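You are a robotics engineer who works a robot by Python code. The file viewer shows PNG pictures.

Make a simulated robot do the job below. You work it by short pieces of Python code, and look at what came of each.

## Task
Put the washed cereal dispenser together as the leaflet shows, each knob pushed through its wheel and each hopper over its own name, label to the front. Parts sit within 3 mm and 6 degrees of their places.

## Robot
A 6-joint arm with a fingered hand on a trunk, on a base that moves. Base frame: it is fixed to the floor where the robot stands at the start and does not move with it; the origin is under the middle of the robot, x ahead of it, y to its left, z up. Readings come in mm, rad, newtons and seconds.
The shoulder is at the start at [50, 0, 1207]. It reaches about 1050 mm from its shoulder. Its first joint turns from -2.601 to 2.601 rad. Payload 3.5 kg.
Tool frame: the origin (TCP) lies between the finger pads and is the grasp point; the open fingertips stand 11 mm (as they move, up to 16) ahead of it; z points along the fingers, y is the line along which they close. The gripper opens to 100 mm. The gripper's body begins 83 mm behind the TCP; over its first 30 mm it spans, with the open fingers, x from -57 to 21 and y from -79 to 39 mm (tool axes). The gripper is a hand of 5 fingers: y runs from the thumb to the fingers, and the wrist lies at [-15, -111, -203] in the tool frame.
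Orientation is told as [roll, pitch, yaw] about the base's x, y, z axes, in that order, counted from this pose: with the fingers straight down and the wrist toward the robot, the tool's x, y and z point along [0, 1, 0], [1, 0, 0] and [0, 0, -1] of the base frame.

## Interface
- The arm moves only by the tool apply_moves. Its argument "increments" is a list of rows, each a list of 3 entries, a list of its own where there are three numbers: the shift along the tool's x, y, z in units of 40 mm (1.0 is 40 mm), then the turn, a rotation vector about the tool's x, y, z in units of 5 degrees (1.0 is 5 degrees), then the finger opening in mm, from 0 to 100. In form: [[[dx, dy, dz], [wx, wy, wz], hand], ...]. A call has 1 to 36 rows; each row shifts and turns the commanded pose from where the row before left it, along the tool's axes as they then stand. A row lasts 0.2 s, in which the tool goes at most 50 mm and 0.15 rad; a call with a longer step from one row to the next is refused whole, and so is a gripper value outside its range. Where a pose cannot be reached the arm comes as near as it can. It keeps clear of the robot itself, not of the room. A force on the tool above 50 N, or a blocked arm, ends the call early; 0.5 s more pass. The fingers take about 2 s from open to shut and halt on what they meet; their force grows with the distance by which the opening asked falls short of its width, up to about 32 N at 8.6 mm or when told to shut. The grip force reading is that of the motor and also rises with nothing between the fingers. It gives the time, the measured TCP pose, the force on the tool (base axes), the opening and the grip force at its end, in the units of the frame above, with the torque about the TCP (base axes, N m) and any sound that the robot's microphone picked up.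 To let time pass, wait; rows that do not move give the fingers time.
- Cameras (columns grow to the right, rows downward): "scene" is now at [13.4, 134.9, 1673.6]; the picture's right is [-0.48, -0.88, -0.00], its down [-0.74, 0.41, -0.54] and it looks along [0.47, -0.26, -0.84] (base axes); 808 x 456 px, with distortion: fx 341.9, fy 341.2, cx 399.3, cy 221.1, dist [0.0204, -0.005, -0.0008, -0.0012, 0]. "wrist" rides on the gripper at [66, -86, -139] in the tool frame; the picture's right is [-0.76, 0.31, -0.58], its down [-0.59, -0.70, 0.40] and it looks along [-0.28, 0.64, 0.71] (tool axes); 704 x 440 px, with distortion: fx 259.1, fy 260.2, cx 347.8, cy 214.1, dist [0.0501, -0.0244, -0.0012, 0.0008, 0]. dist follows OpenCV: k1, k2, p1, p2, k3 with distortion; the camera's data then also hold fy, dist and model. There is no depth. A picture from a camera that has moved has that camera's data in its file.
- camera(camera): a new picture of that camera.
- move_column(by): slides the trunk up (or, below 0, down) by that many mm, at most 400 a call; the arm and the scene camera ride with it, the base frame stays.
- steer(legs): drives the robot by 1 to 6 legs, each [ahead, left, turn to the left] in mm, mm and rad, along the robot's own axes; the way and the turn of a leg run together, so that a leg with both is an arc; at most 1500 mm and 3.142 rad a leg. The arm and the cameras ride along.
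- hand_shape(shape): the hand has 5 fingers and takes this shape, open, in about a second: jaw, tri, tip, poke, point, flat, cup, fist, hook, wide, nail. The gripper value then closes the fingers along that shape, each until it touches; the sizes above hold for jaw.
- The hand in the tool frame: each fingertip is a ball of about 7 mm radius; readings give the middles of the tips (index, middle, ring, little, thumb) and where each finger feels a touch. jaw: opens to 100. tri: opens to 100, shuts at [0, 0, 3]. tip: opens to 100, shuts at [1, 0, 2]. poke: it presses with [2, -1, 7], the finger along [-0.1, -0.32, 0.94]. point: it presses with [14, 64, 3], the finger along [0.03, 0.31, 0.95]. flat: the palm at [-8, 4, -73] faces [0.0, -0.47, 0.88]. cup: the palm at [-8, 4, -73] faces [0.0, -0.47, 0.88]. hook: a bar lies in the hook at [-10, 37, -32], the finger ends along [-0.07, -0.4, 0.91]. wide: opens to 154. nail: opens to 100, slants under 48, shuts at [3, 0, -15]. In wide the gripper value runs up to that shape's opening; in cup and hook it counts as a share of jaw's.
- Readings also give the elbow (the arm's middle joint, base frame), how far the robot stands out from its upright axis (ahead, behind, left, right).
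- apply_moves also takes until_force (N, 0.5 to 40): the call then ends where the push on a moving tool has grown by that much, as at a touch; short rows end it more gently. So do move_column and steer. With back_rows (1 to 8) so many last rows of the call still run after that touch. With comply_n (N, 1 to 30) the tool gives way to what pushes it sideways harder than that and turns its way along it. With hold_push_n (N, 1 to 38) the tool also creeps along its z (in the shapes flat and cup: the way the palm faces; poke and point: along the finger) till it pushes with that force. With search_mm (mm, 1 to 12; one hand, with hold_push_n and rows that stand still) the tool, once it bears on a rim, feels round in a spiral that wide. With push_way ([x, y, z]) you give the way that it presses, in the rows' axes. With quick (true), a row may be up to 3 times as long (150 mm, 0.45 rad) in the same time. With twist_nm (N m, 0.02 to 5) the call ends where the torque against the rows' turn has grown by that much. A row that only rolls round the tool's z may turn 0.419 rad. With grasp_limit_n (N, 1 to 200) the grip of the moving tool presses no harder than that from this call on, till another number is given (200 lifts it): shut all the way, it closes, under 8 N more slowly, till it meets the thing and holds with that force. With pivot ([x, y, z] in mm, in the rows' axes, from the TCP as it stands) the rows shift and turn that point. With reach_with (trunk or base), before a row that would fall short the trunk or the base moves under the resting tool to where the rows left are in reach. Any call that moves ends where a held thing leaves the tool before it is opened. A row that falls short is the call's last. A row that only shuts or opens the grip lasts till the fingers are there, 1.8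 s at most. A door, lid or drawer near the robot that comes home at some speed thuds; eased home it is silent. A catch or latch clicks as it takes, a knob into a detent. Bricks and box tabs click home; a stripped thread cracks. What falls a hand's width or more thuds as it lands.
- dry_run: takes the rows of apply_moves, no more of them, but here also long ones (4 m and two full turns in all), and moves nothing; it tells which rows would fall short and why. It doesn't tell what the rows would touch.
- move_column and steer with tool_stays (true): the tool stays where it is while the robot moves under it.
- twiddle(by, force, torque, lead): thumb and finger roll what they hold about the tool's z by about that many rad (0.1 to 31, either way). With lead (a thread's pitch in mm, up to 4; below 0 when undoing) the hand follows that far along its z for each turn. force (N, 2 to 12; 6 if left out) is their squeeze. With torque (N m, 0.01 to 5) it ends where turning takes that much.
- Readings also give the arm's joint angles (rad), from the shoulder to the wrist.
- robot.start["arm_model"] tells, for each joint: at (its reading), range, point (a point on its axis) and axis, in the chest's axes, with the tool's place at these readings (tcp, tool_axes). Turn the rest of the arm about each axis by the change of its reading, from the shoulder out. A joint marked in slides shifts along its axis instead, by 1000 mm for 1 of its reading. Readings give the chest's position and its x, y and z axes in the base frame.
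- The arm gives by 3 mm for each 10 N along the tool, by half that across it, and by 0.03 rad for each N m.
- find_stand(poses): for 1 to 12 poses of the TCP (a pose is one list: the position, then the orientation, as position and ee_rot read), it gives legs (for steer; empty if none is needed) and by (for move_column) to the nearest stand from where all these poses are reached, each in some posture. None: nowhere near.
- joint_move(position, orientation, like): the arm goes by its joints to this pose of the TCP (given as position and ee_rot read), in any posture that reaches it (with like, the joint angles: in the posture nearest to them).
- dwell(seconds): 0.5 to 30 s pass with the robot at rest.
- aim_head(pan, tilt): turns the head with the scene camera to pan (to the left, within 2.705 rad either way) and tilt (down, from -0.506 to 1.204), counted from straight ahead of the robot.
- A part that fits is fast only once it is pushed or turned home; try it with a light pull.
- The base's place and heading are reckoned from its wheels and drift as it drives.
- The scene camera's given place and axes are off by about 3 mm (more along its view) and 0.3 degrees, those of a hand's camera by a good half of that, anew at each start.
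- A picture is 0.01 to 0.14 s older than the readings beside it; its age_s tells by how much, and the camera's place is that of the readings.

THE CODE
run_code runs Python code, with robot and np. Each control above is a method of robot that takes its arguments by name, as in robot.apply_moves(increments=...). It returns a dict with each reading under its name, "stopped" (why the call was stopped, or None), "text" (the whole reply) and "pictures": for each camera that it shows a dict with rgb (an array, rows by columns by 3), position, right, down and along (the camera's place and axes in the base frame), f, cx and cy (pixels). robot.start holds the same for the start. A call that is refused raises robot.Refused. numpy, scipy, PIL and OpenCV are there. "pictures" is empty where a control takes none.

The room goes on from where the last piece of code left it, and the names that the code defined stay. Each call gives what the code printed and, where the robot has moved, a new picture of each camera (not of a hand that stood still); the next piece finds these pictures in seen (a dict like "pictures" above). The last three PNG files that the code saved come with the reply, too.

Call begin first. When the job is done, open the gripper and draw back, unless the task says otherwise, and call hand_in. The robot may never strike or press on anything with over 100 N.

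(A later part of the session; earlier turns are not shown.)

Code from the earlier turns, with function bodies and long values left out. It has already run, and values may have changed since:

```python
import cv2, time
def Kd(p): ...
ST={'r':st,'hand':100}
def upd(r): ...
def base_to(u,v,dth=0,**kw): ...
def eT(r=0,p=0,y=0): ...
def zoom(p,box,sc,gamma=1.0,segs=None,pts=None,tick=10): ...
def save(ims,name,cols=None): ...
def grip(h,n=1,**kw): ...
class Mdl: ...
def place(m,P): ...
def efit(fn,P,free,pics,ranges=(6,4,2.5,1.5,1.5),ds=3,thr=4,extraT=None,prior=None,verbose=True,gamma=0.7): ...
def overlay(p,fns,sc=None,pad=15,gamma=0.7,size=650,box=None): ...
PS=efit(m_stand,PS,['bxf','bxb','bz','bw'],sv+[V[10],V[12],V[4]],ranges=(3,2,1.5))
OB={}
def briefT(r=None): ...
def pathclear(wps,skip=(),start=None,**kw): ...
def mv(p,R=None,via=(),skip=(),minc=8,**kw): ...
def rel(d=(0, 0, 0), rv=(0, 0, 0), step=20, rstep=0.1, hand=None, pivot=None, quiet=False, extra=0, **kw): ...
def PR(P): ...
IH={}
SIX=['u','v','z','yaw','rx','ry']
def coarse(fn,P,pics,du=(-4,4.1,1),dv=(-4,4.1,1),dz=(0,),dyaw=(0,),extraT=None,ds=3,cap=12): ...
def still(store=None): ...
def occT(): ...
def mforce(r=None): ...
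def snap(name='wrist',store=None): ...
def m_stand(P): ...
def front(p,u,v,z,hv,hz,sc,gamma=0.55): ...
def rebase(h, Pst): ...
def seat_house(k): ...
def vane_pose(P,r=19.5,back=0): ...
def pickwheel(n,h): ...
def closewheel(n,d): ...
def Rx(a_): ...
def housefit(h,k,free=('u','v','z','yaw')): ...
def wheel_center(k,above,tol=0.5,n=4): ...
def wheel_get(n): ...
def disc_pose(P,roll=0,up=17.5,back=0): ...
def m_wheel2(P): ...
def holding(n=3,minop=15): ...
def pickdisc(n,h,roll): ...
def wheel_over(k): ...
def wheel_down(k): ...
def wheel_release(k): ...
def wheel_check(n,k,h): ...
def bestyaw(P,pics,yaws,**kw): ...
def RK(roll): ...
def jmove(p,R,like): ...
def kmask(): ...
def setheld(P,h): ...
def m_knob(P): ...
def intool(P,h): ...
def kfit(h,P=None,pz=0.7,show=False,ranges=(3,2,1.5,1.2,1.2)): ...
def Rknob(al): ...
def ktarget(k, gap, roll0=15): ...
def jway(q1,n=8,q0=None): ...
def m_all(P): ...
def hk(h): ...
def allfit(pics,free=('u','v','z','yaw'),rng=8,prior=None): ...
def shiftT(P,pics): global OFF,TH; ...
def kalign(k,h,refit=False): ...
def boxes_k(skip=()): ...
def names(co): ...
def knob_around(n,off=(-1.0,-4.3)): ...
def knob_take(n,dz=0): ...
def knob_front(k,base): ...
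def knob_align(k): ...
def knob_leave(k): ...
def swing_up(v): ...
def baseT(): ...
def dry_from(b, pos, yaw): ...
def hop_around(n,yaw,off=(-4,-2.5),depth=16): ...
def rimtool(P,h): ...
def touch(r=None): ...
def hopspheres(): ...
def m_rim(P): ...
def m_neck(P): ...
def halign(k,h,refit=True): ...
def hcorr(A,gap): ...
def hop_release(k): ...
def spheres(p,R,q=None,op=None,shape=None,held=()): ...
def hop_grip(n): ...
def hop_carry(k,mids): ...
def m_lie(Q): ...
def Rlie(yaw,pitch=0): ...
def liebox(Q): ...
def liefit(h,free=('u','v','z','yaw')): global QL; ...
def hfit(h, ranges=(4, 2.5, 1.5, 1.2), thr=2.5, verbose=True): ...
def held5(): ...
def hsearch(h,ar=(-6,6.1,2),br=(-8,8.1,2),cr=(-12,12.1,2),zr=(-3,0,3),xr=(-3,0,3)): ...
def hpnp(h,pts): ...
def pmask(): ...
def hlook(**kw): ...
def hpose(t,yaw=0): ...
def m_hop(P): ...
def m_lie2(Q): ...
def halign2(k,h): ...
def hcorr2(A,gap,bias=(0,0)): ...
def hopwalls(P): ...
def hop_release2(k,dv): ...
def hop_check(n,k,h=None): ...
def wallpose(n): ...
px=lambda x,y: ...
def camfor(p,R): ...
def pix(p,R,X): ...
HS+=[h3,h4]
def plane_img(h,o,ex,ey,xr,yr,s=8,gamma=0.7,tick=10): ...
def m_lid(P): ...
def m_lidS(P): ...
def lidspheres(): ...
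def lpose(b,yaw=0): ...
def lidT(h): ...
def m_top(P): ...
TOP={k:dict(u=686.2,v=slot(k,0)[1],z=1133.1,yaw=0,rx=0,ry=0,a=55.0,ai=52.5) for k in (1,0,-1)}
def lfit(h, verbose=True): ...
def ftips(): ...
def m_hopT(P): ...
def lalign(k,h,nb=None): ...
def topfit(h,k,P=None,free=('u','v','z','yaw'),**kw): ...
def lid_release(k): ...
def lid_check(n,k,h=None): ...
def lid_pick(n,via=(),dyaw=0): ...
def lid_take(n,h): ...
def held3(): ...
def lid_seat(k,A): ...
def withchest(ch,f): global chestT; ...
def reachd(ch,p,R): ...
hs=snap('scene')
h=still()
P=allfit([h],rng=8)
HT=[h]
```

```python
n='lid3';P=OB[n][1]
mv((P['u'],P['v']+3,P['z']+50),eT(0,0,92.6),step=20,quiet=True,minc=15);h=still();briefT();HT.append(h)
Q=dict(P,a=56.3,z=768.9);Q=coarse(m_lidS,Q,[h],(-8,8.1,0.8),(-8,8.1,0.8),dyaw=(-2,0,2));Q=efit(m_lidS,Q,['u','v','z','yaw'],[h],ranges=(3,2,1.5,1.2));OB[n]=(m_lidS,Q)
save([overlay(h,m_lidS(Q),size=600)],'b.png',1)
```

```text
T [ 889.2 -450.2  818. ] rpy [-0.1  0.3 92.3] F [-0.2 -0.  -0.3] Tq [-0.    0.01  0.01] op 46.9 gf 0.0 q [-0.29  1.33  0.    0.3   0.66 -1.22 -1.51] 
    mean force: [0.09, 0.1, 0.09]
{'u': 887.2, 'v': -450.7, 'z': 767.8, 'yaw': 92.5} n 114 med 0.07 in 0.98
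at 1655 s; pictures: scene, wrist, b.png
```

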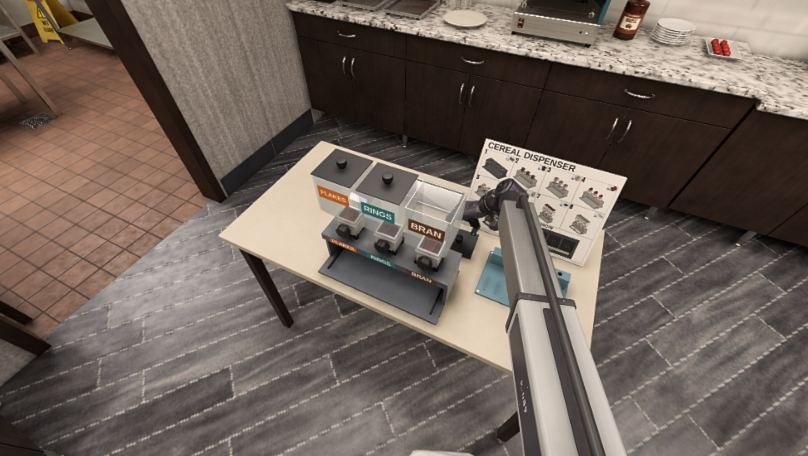

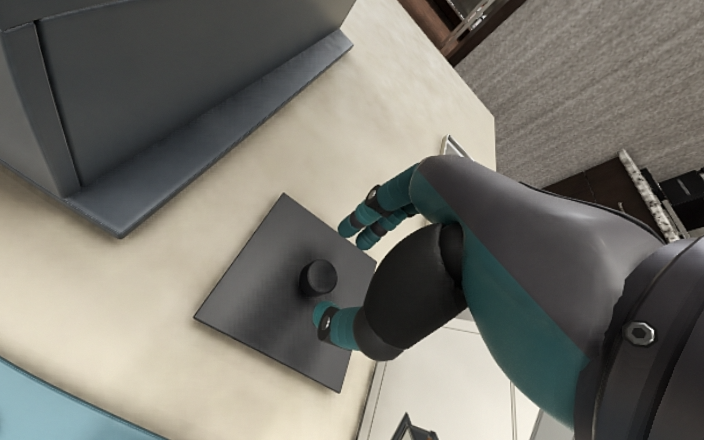

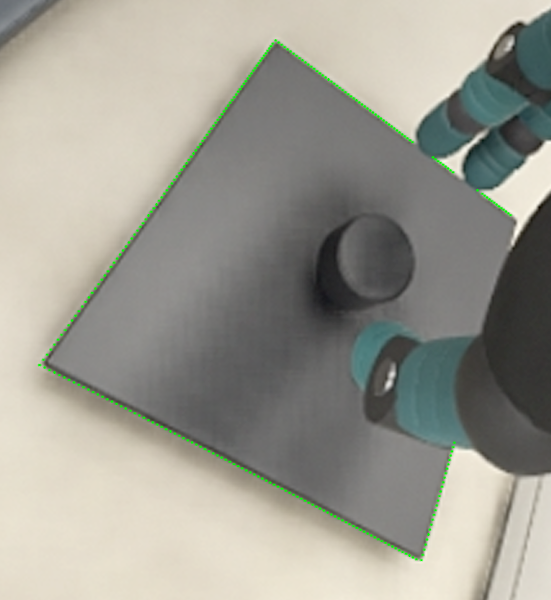

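```python
h=lid_take('lid3',h)
r=upd(robot.dwell(seconds=1.0));print(r['opening'],r['gripper_force'],touch());Pq=lfit(snap())
```

```text
tool [ 887.  -448.4  786.8]
T [ 888.5 -448.8  787.9] rpy [-0.   0.3 92.2] F [ 0.1 -0.7 -1.4] Tq [-0.02 -0.01 -0.02] op 17.9 gf 11.5 q [-0.29  1.29  0.    0.31  0.67 -1.19 -1.53] 
    mean force: [-0.1, -0.07, 0.03]
    touch: [[6.7, 11.8, 4.6], [-6.5, 11.5, 4.1], -, -, [0.1, -11.8, 2.9]]
T [ 887.6 -448.2  799.7] rpy [-0.2  0.3 92.3] F [-0.7  0.8 -0.2] Tq [ 0.01  0.02 -0.02] op 17.5 gf 14.7 q [-0.3   1.31  0.    0.31  0.67 -1.2  -1.52] 
    touch: [[5.3, 11.5, 4.4], [-7.1, 10.9, 3.6], -, -, [-0.2, -11.7, 2.5]]
touch: [[7.5, 10.9, 4.3], [-6.9, 11.0, 4.1], -, -, [0.3, -12.1, 3.5]]
{'u': 887.5, 'v': -449.8, 'z': 781.9, 'yaw': 93.2, 'rx': -0.3, 'ry': 0.7} n 100 med 0.08 in 1.0
  in tool [-0.6 -0.6 18.1]
17.2 13.4 touch: [[6.0, 10.7, 4.1], [-5.5, 11.0, 3.6], -, -, [0.3, -11.8, 3.5]]
{'u': 887.4, 'v': -449.5, 'z': 781.8, 'yaw': 92.5, 'rx': 0.3, 'ry': 1.1} n 101 med 0.08 in 1.0
  in tool [-0.6 -0.4 18.3]
at 1662 s; pictures: scene, wrist, a.png
```

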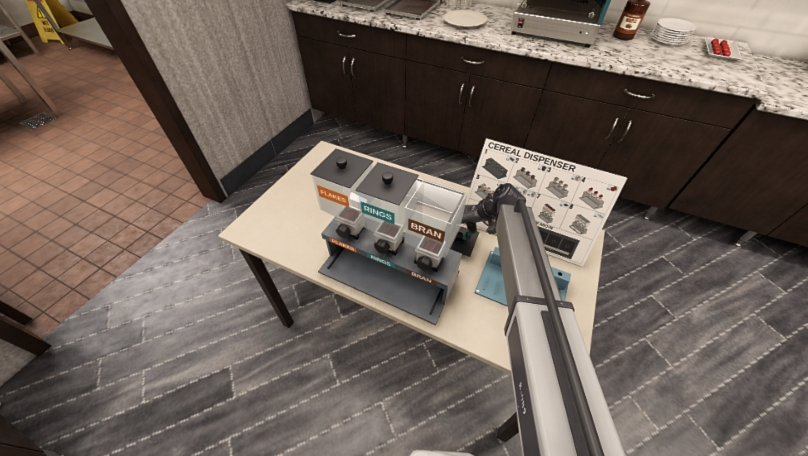

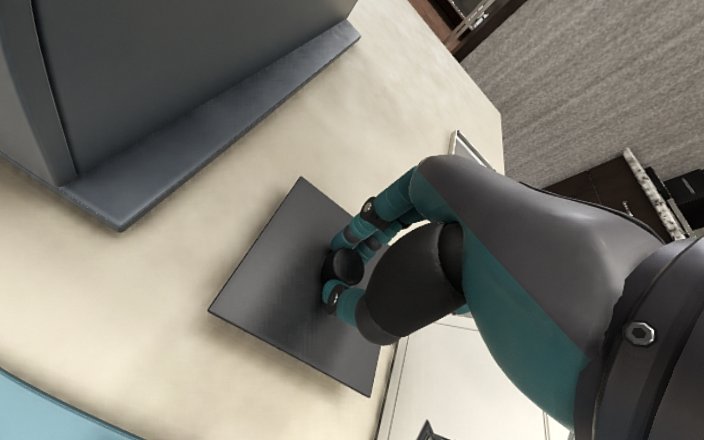

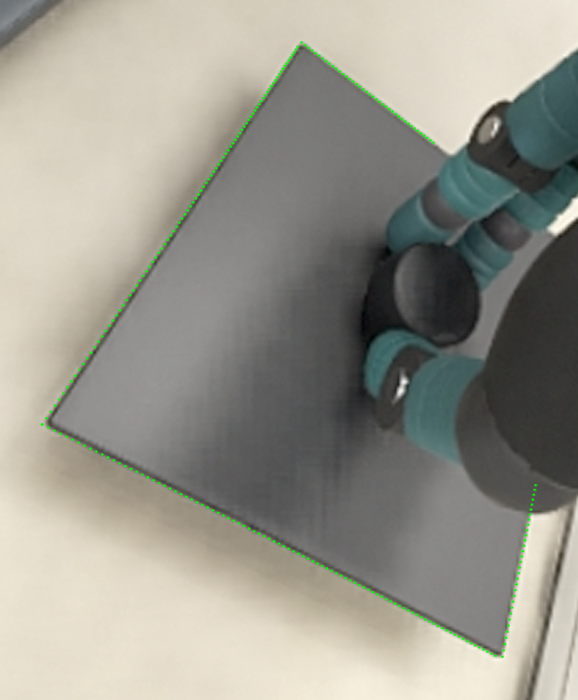

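```python
for b,y in (([885,-455,860],92),([880,-460,1040],90),([870,-465,1200],85)):
    mv(*lpose(b,y),step=20,quiet=True,minc=6);held3()
mv(*lpose([850,-450,1205],0),step=20,rstep=0.07,quiet=True);held3()
h=still();HT.append(h);lfit(h);ST['held']=lidspheres()
mv(*lpose([686.5,-419,1195]),step=16,quiet=True);held3()
mv(*lpose([686.5,-419,1158]),step=8,quiet=True,minc=4);held3()
h=still();A=lalign(-1,h)
hcorr2(A,11.5);held3();h=still();A=lalign(-1,h);print(touch(),mforce().round(2));save([A['im']],'a.png',1)
```

```text
{'u': 849.8, 'v': -451.3, 'z': 1205.4, 'yaw': 1.2, 'rx': -0.9, 'ry': -0.1} n 100 med 0.11 in 0.99
  in tool [-1.7 -1.1 18.4]
{'u': 685.8, 'v': -419.2, 'yaw': -0.1} n 290 med 0.15 in 0.91
to go [ -1.2   0.5 -21.6] yaw -0.3 tilt -0.1 -0.6 in tool [-1.6 -0.9 19.2]
{'u': 690.3, 'v': -419.0, 'yaw': -0.4} n 168 med 0.3 in 0.7
to go [  5.9  -0.5 -10.1] yaw -0.6 tilt 1.3 0.4 in tool [-1.  -1.  19.1]
touch: [[5.3, 11.0, 3.6], [-6.1, 11.3, 3.9], -, -, [0.3, -11.2, 3.1]] [ 0.03  0.22 -0.67]
at 1680 s; pictures: scene, wrist, a.png
```

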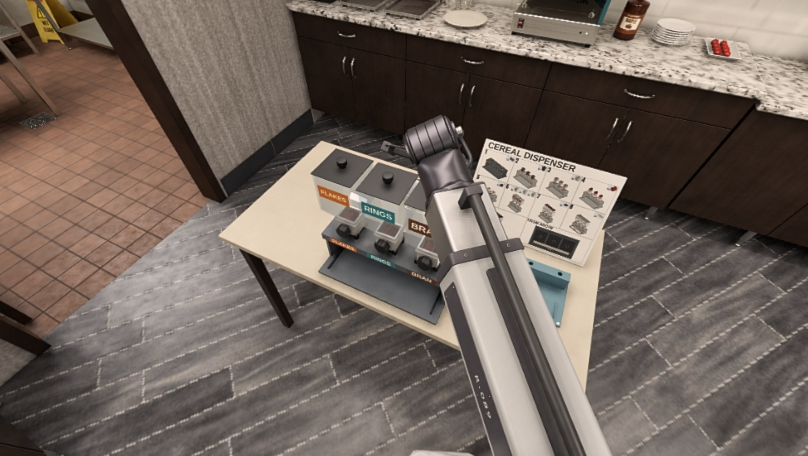

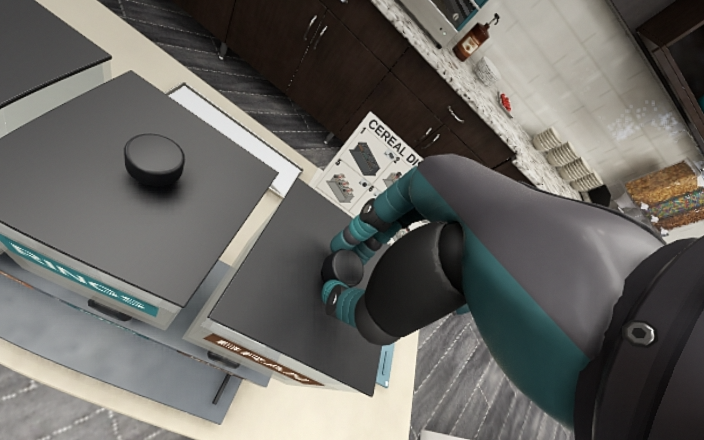

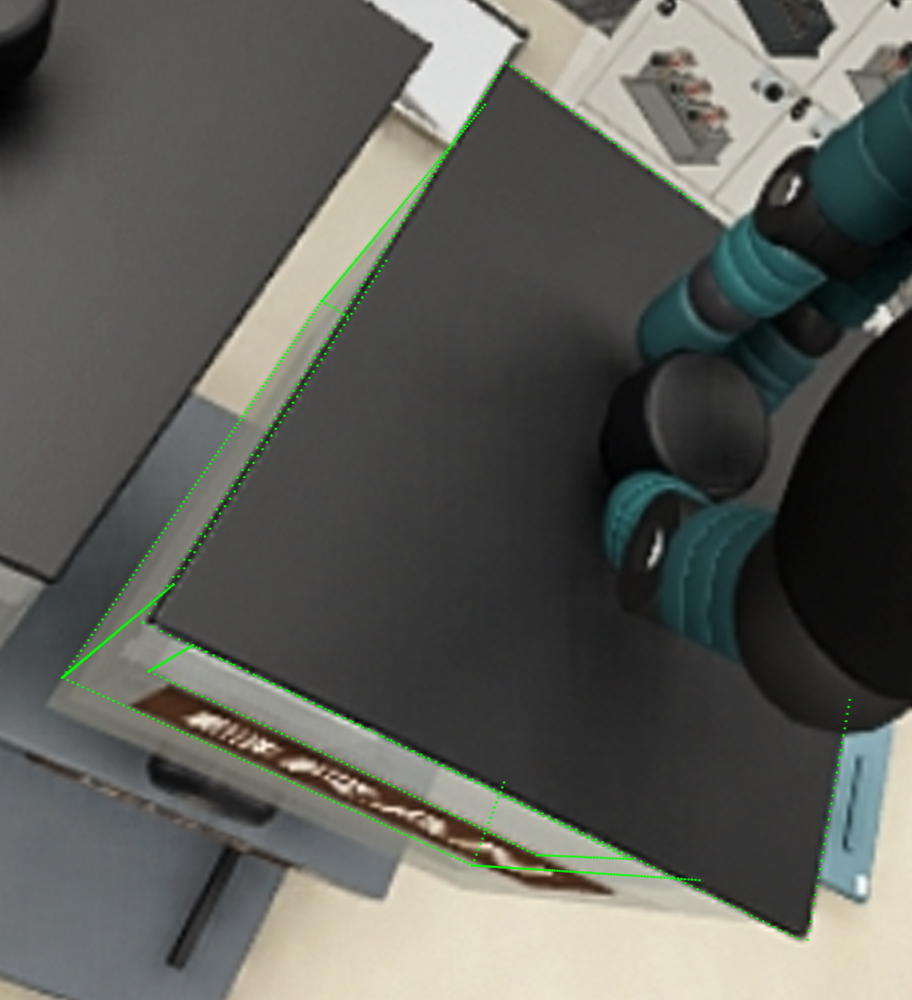

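```python
def topfit(h,k,P=None,free=('u','v','z','yaw'),rng=2.8,**kw):
    ex=lidT(h) if IH and IH['n'].startswith('lid') else None
    P=coarse(m_hopT,P or TOP[k],[h],(-rng,rng+.1,0.7),(-rng,rng+.1,0.7),extraT=ex)
    return efit(m_hopT,P,list(free),[h],ranges=(2,1.5,1.2),extraT=ex,thr=2,**kw)
TOP[-1]['u']=685.5;TOP[-1]['v']=-419
A=lalign(-1,h)
def m_lidR(P):
    m=Mdl();a_=P['a'];t_=P['t']
    m.S+= [((-a_,-a_,-t_),(-a_,a_,-t_)),((-a_,a_,0),(a_,a_,0)),((a_,a_,0),(a_,-a_,0)),((a_,-a_,-t_),(-a_,-a_,-t_))];m.cap([(0,0,-50),(0.1,0,-50),(0,0.1,-50)]);return place(m,P)
P=dict(OB['lid1'][1],a=56.3,z=1137,yaw=0.9);P=coarse(m_lidR,P,[h],(-5,5.1,.7),(-5,5.1,.7));P=efit(m_lidR,P,['u','v','z','yaw'],[h],ranges=(2,1.5,1.2))
save([A['im']],'a.png',1)
```

```text
{'u': 684.4, 'v': -418.9, 'yaw': -0.0} n 250 med 0.13 in 0.95
to go [  0.   -0.4 -10.1] yaw -0.2 tilt 1.3 0.4 in tool [-1.  -1.  19.1]
{'u': 684.5, 'v': -293.8, 'z': 1137.0, 'yaw': 0.9} n 127 med 0.1 in 1.0
at 1680 s; pictures: a.png
```

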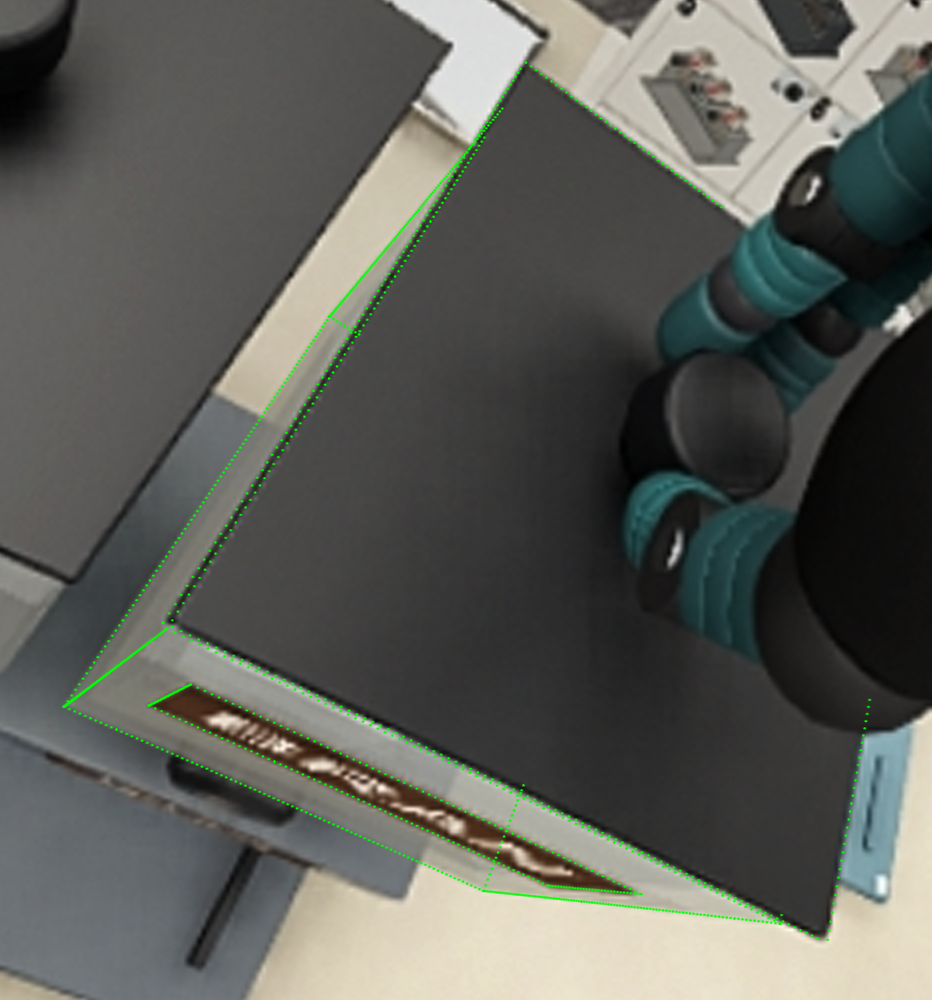

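```python
rel((0,0,0),(-0.9,0,0),pivot=PR(A['P'])[0],quiet=True,extra=2);h=still();A=lalign(-1,h)
h,A=lid_seat(-1,A)
```

```text
{'u': 684.5, 'v': -418.8, 'yaw': -0.1} n 242 med 0.1 in 0.95
to go [ -0.3  -0.4 -11.4] yaw 0.0 tilt -0.2 0.5 in tool [-1.4 -0.9 18.9]
{'u': 684.3, 'v': -419.8, 'yaw': -0.1} n 239 med 0.12 in 0.96
to go [-0.2 -0.4 -8.5] yaw -1.1 tilt -0.8 0.1 in tool [-1.8 -1.2 19.3]
1 [ 685.3 -418.1 1162. ] F [-0.1  0.1 -0.4] Tq [-0.01  0.01  0.  ] op 16.0 
2 [ 685.3 -418.1 1162. ] F [0.1 0.2 0. ] Tq [ 0.    0.   -0.01] op 16.0 
3 [ 686.4 -416.7 1159.8] F [ 0.  -0.1 -0. ] Tq [-0.01  0.02  0.02] op 16.5 
4 [ 685.8 -418.3 1159. ] F [-0.2  0.1 -0. ] Tq [ 0.04 -0.01  0.02] op 16.5 
5 [ 686.5 -416.5 1158.8] F [-0.2 -0.1 -0.2] Tq [0.01 0.03 0.02] op 16.5 
(5, True)
{'u': 685.6, 'v': -418.6, 'yaw': 0.1} n 238 med 0.14 in 0.95
to go [-0.1 -0.5 -4.5] yaw -0.3 tilt -0.7 0.2 in tool [-1.8 -1.2 19.3]
0.7 [ 685.2 -416.6 1159.3] F [0.1 0.1 0.2] Tq [0.01 0.   0.  ] op 16.5 
1.4 [ 685.5 -417.  1158.2] F [ 0.1 -0.  -0.2] Tq [ 0.    0.   -0.01] op 16.5 
2.1 [ 686.5 -416.7 1157.2] F [ 0.1 -0.2  0.2] Tq [0.02 0.   0.  ] op 16.5 
2.8 [ 686.7 -416.4 1156.9] F [-0.3  0.1  0.3] Tq [-0.01  0.02 -0.01] op 16.4 
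3.5 [ 686.7 -415.8 1156.6] F [-0.3 -0.4  2.6] Tq [ 0.02 -0.01 -0.02] op 16.4 
(3.5, False)
{'u': 686.3, 'v': -417.8, 'yaw': 0.2} n 237 med 0.11 in 0.96
to go [ 0.1 -0.5 -1.2] yaw -0.3 tilt -0.3 -0.1 in tool [-1.9 -0.9 19.2]
touch: [[5.5, 10.1, 3.1], [-7.3, 11.4, 3.7], -, -, [-1.0, -12.9, 3.2]] [-0.3  -0.79  2.62]
at 1695 s; pictures: scene, wrist, a.png
```

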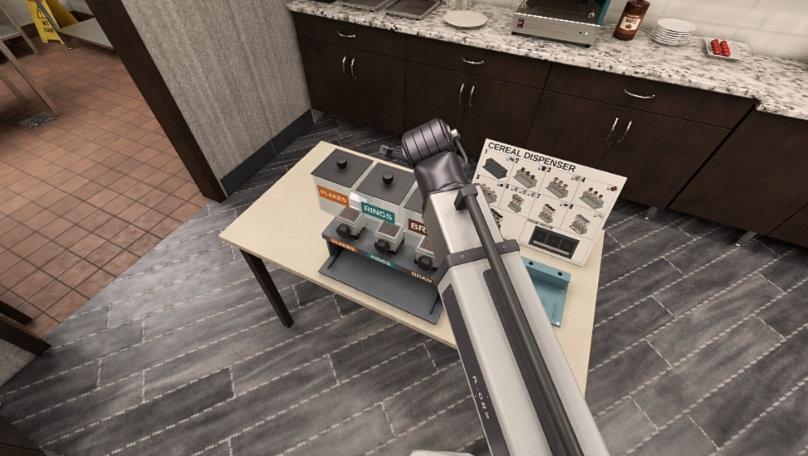

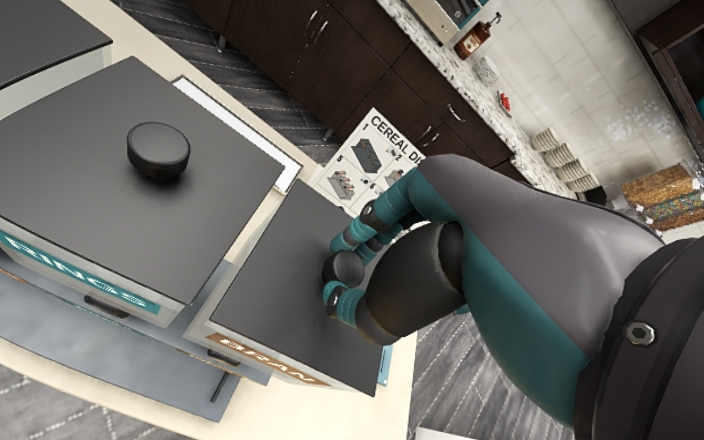

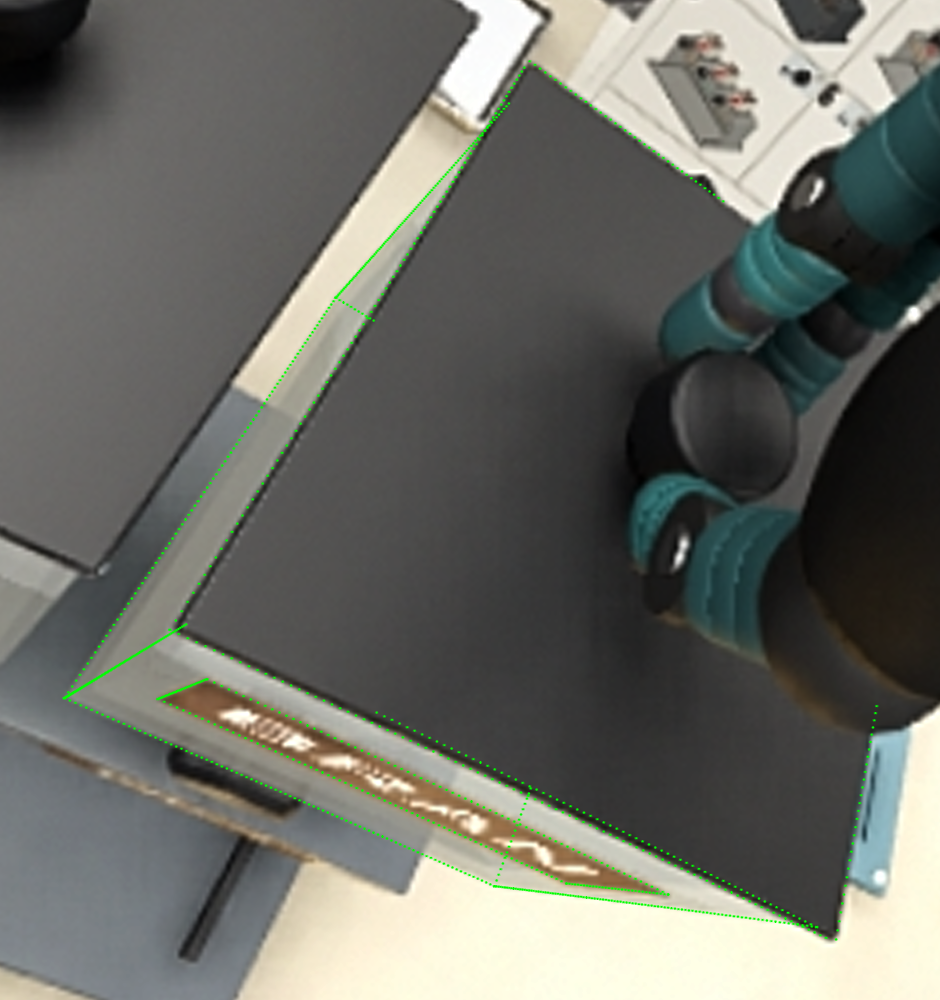

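```python
h=lid_release(-1)
```

```text
17 18.2 touch: [[5.8, 10.0, 3.7], [-7.7, 11.1, 3.8], -, -, [-0.3, -12.9, 4.0]] [-0.1 -0.7  2.1]
21 22.8 touch: [[5.2, 11.7, 4.5], [-6.2, 13.4, 4.0], -, -, [-0.8, -11.3, 3.4]] [0.1 0.  0.9]
26 25.0 no touch [-0.3  0.  -0.1]
34 35.3 no touch [0.3 0.  0. ]
42 41.6 no touch [ 0.  -0.1  0. ]
no touch [-0.1 -0.2 -0. ] None
no touch [-0.  -0.2  0.2] None
no touch [-0.6  0.3 -0. ] None
{'u': 686.0, 'v': -418.1, 'z': 1136.8, 'yaw': 0.8, 'rx': 0.0, 'ry': 0.1} n 122 med 0.08 in 0.99
{'u': 685.9, 'v': -418.0, 'z': 1133.1, 'yaw': 0.2} n 215 med 0.18 in 0.93
lid3 vs hopper [ 0.1 -0.   1.2] yaw 0.6
at 1704 s; pictures: scene, wrist, a.png
```

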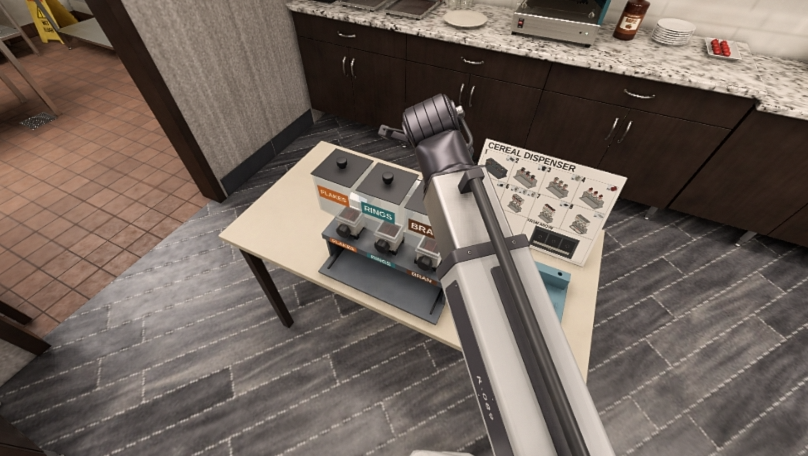

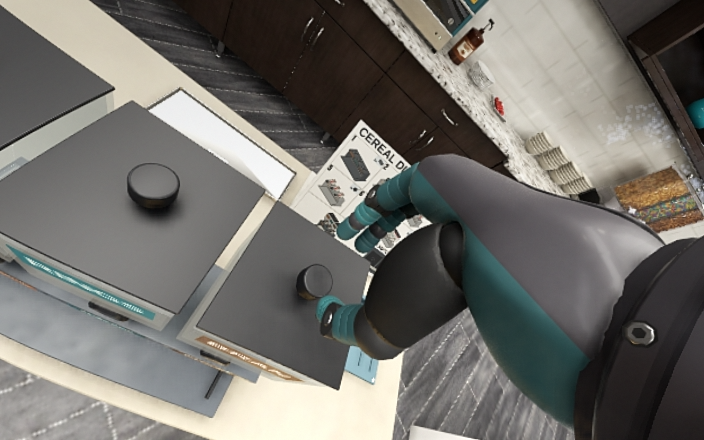

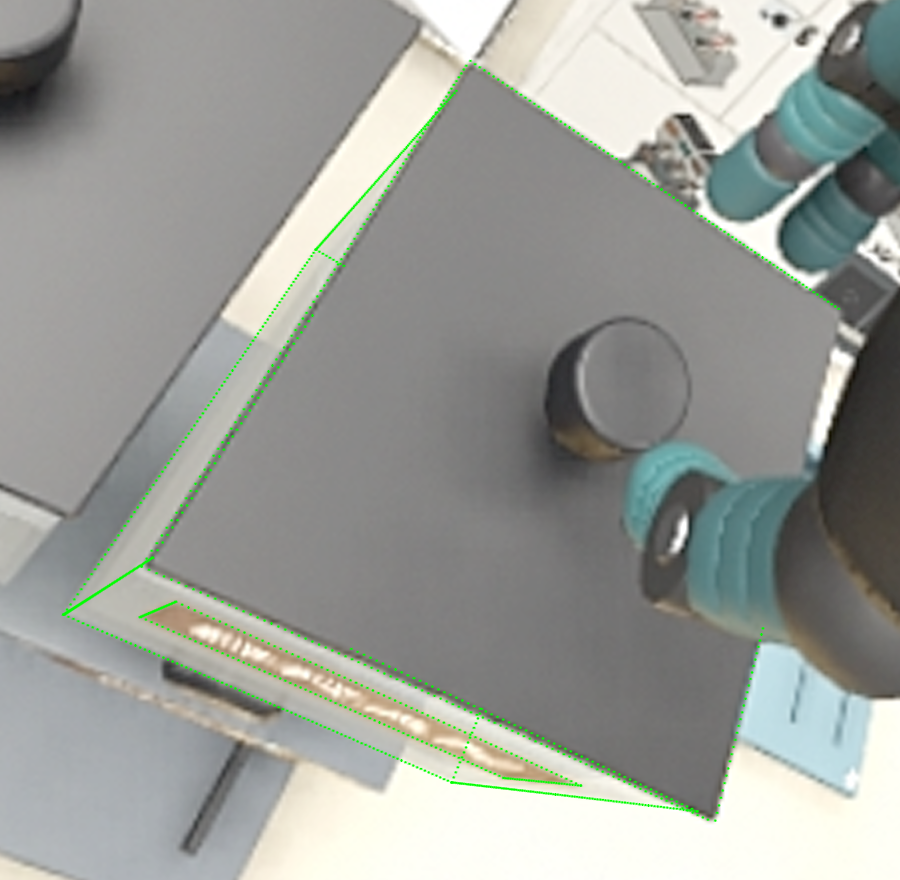

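```python
rel((0,0,30),quiet=True)
mv((880,-420,1230),eT(0,0,20),quiet=True,minc=25);HT.append(still())
mv((910,-440,980),eT(0,0,48),via=[((900,-470,1220),eT(0,0,60)),((905,-460,1080),eT(0,0,60))],quiet=True,minc=20,step=25);HT.append(still());briefT()
save([zoom(HT[-1],(180,40,420,280),4,1.0,tick=0)],'b.png',1)
mv((900,-790,900),eT(0,-15,0),via=[((900,-600,980),eT(0,0,45))],quiet=True,minc=20,step=30);hL=still()
```

```text
T [ 908.5 -437.1  981. ] rpy [-0.2 -0.2 48.3] F [-0.3  0.   0.1] Tq [ 0.02  0.01 -0.01] op 41.7 gf 0.0 q [-0.36  1.54  0.    0.23  0.34 -0.97 -0.59] 
    mean force: [0.1, -0.34, -0.21]
at 1715 s; pictures: scene, wrist, b.png
```

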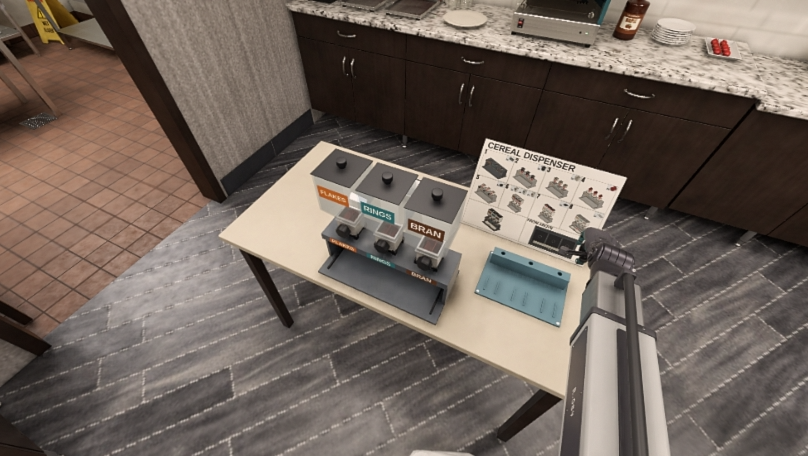

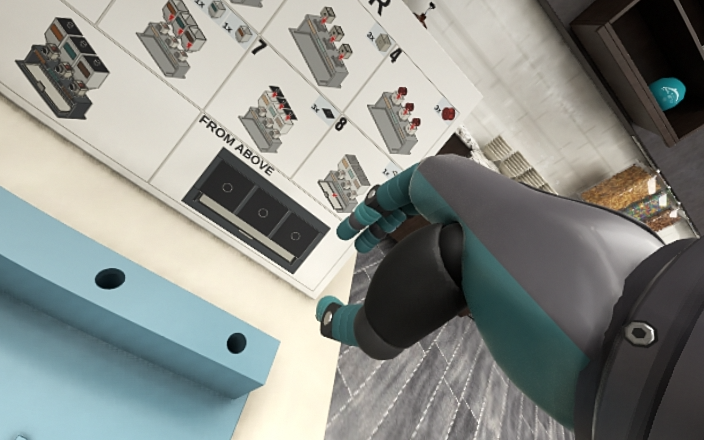

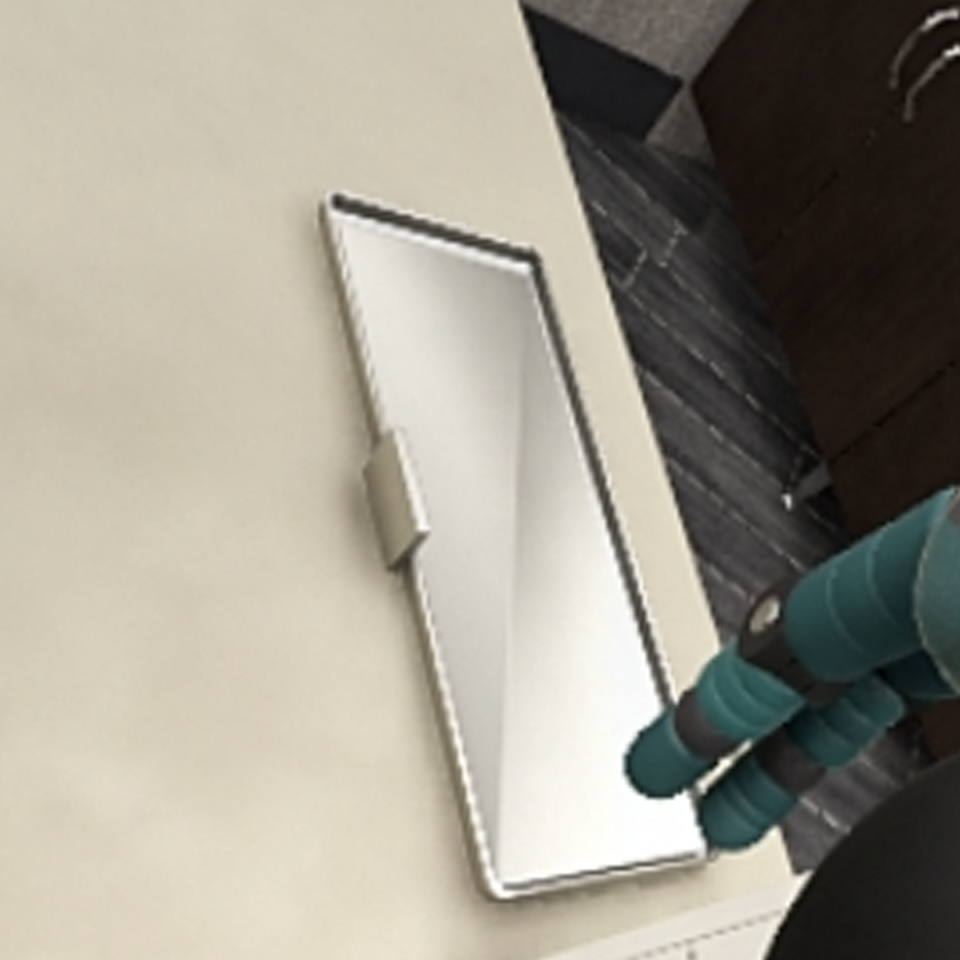

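```python
def warp(h,quad,w,hh):
    K,d=Kd(h);und=cv2.undistortPoints(np.array(quad,float).reshape(-1,1,2),K,d).reshape(-1,2)
    H_=cv2.getPerspectiveTransform(np.float32([[0,0],[w,0],[w,hh],[0,hh]]),und.astype('f4'))
    xs,ys=np.meshgrid(np.arange(-w*0.1,w*1.1),np.arange(-hh*1.6,hh*1.15));q=np.stack([xs,ys,np.ones_like(xs)],-1)@H_.T;q=q/q[...,2:]
    uv=cv2.projectPoints(q.reshape(-1,3),np.zeros(3),np.zeros(3),K,d)[0].reshape(xs.shape+(2,)).astype('f4')
    return cv2.remap(h['rgb'],uv[...,0],uv[...,1],cv2.INTER_CUBIC)
im=warp(hL,[(222,146),(330,228),(293,275),(182,200)],800,396)
save([(255*(im/255.)**0.8).astype(np.uint8)],'a.png',1);save([zoom(hL,(0,0,130,130),7,0.7,tick=0)],'b.png',1)
```

```text
at 1715 s; pictures: a.png, b.png
```

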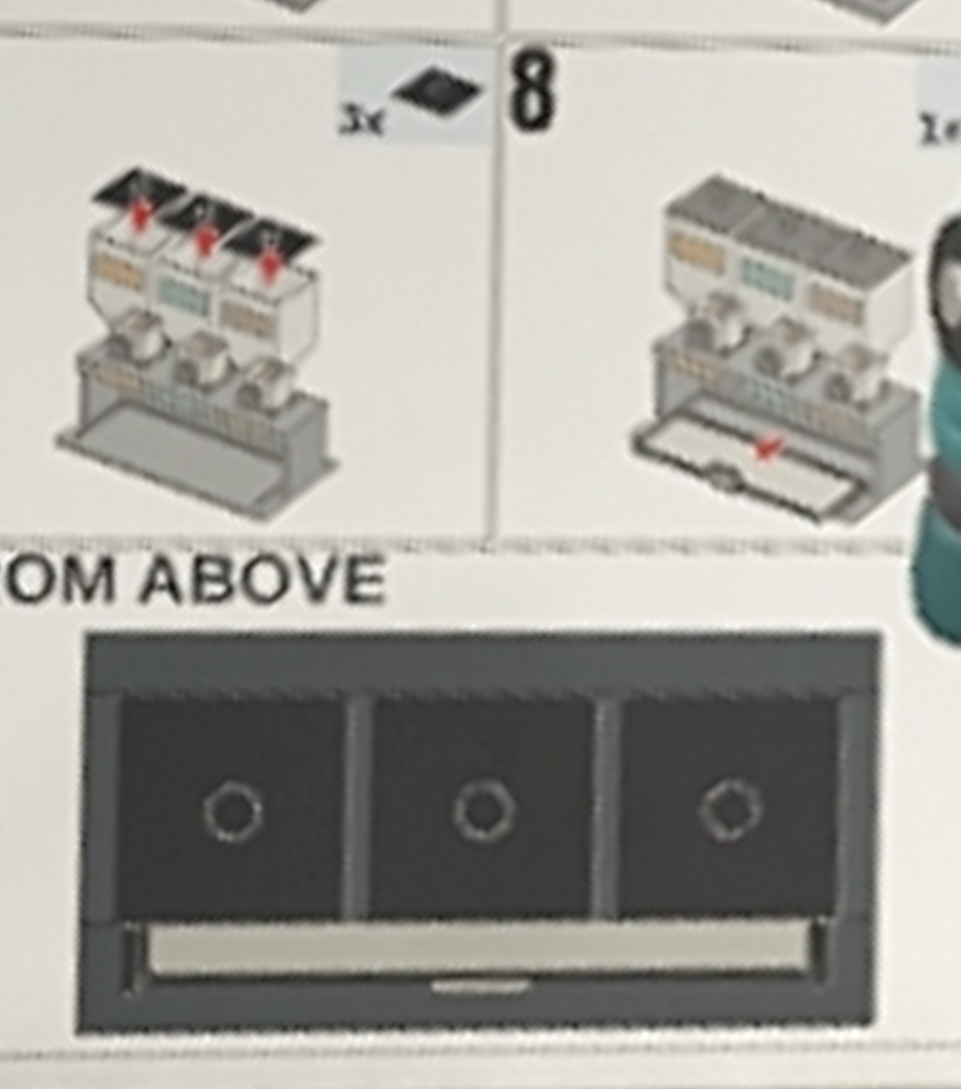

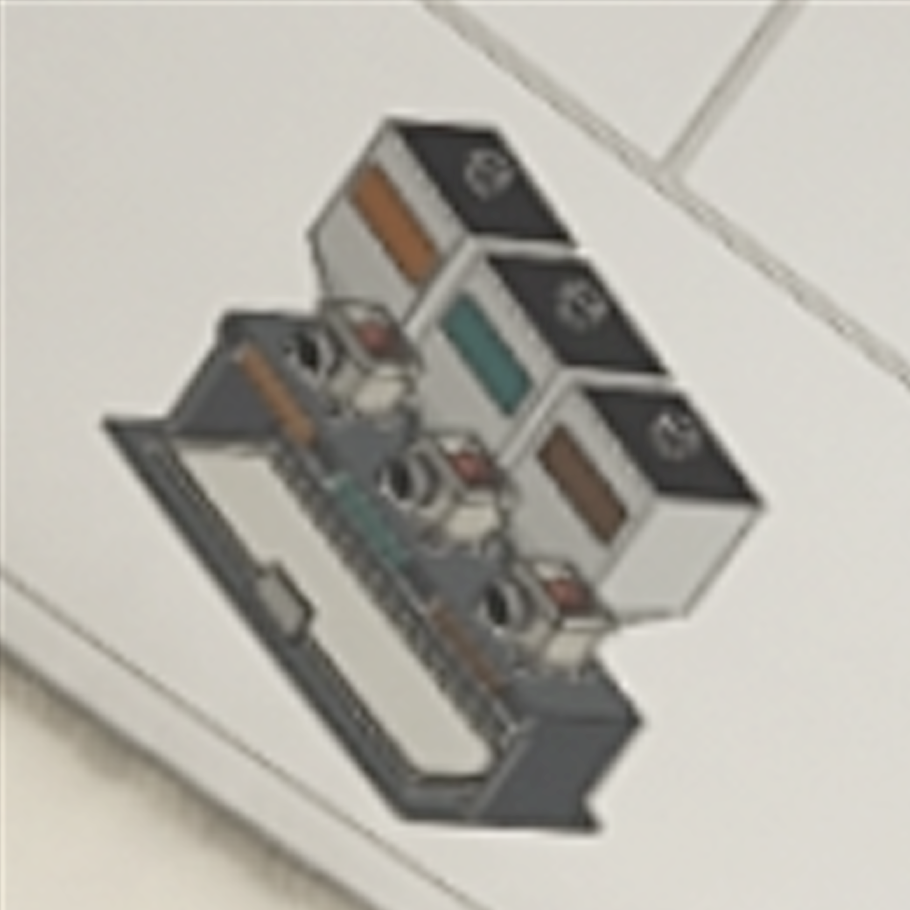

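```python
def regpic(h,fn=None,free=SIX,rng=4):
    # move the picture's pose so that the stand lies at PS
    fn=fn or m_all;P=dict(PS,rx=0,ry=0);P=coarse(fn,P,[h],(-rng,rng+.1,1),(-rng,rng+.1,1))
    P=efit(fn,P,list(free),[h],ranges=(2.5,1.5,1.2),prior=dict(rx=0.05,ry=0.05,yaw=0.3,z=1))
    t,R=PR(P);t0,R0_=PR(dict(PS,rx=0,ry=0));Rr=R0_@R.T;g=dict(h)
    g['position']=Rr@(h['position']-t)+t0
    for k_ in ('right','down','along'): g[k_]=Rr@h[k_]
    g['tool']=(Rr@(h['tool'][0]-t)+t0,Rr@h['tool'][1]);return g
HSr=[regpic(x) for x in HS]
def m_rails(P):
    m=Mdl()
    for sy in (-1,1):
        y0,y1=sorted((sy*P['ri'],sy*P['ro']));m.box(P['r0'],P['sx'],y0,y1,P['bz'],P['bz']+P['rh'],bot=True)
    m.S.append(((P['sx'],-P['ri'],P['bz']),(P['sx'],P['ri'],P['bz'])))
    return place(m,P)
RL=dict(PS,ri=171.5,ro=176,r0=-92,sx=35,rh=6)
ims=[]
for i in (0,3,4):
    ims.append(overlay(HSr[i],[m_rails(RL),m_stand(PS)],size=900,gamma=0.5))
for i,im in enumerate(ims): save([im],'abc'[i]+'.png',1)
```

```text
{'u': 686.3, 'v': -293.5, 'z': 899.6, 'yaw': -0.2, 'rx': -0.3, 'ry': 0.2} n 765 med 0.25 in 0.81
{'u': 686.1, 'v': -295.8, 'z': 899.2, 'yaw': 0.1, 'rx': 0.1, 'ry': 0.0} n 455 med 0.31 in 0.73
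{'u': 686.7, 'v': -295.4, 'z': 900.5, 'yaw': 0.1, 'rx': -0.0, 'ry': -0.4} n 157 med 0.2 in 0.83
{'u': 686.7, 'v': -295.5, 'z': 897.7, 'yaw': 0.0, 'rx': 0.0, 'ry': -0.0} n 423 med 0.24 in 0.78
{'u': 687.0, 'v': -294.6, 'z': 899.4, 'yaw': 0.0, 'rx': 0.0, 'ry': 0.0} n 423 med 0.29 in 0.78
at 1715 s; pictures: a.png, b.png, c.png
```

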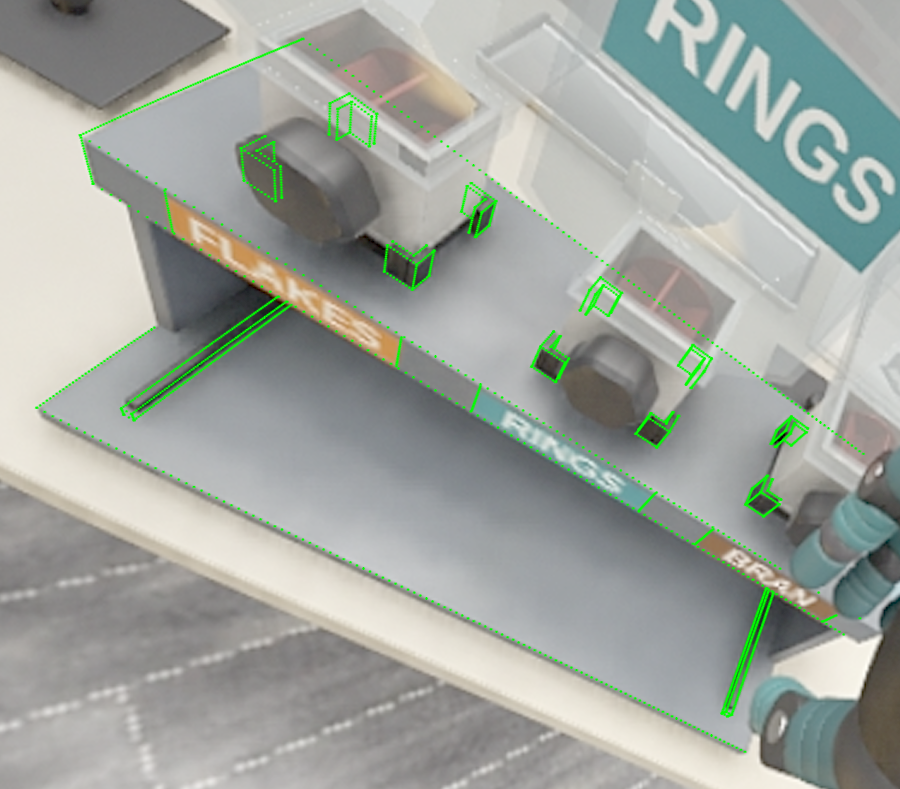

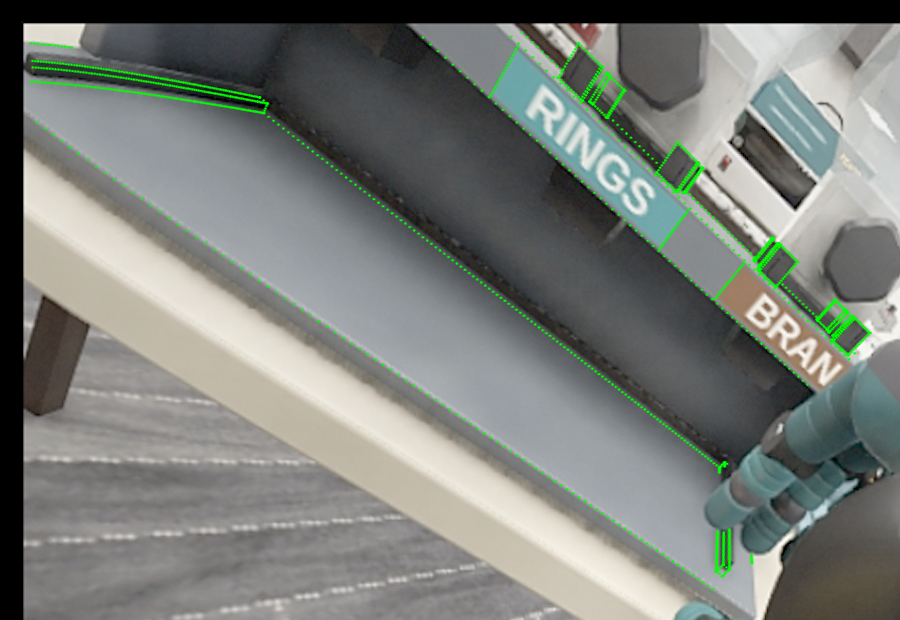

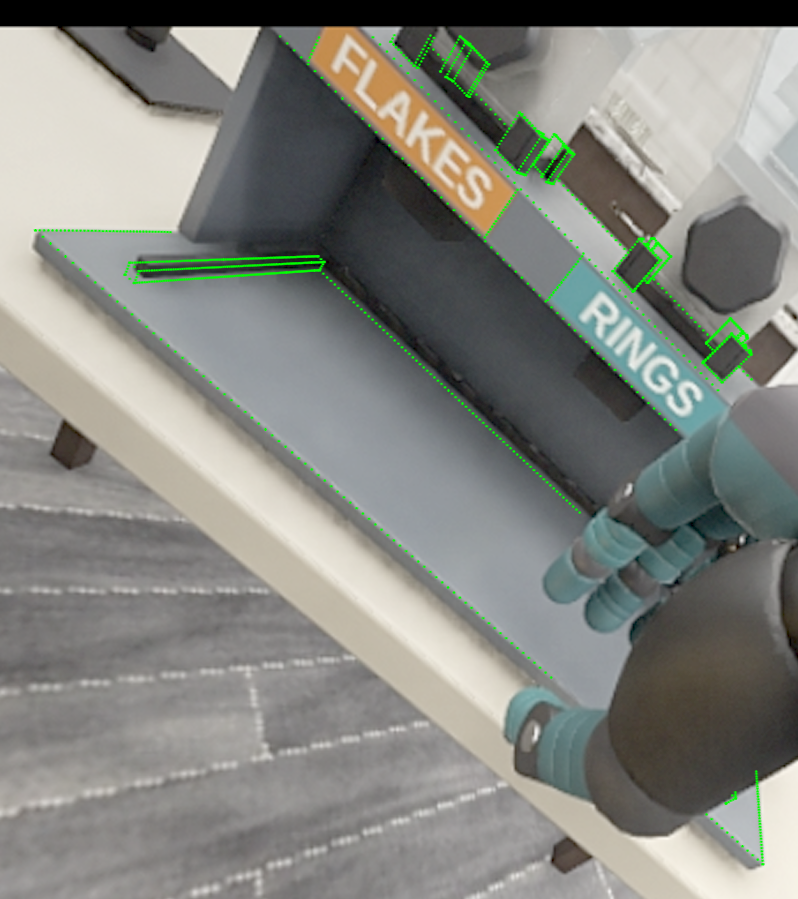

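```python
def m_base(P):
    m=Mdl()
    for sy in (-1,1):
        y0,y1=sorted((sy*P['ri'],sy*P['ro']));m.box(P['r0'],P['sx'],y0,y1,P['bz'],P['bz']+P['rh'],bot=True)
    m.S.append(((P['sx'],-P['ri'],P['bz']),(P['sx'],P['ri'],P['bz'])))
    m.box(P['bxf'],P['xf']+8,-P['bw'],P['bw'],P['bz']-P['bth'],P['bz'],top=False,bot=False,vert=False)
    m.S+=[((P['bxf'],-P['bw'],z),(P['bxf'],P['bw'],z)) for z in (P['bz'],P['bz']-P['bth'])]
    m.S+=[((P['bxf'],s*P['bw'],P['bz']),(P['xf']+5,s*P['bw'],P['bz'])) for s in (-1,1)]
    return place(m,P)
Ttop=m_stand(dict(PS,bz=-140))[1]
RL=dict(PS,ri=173,ro=178,r0=-90,sx=37,rh=6,bth=10)
RL=efit(m_base,RL,['ri','ro','r0','sx','rh','bz','bxf','bth','bw'],HSr,ranges=(3,2,1.5,1.2),extraT=Ttop,thr=2,gamma=0.5)
ims=[overlay(HSr[i],[m_base(RL)],size=1100,gamma=0.5) for i in (0,3,4)]
for i,im in enumerate(ims): save([im],'abc'[i]+'.png',1)
```

```text
{'ri': 172.4, 'ro': 177.4, 'r0': -87.5, 'sx': 39.5, 'rh': 7.3, 'bz': -127.3, 'bxf': -108.8, 'bth': 7.9, 'bw': 199.5} n 1111 med 0.24 in 0.81
at 1715 s; pictures: a.png, b.png, c.png
```

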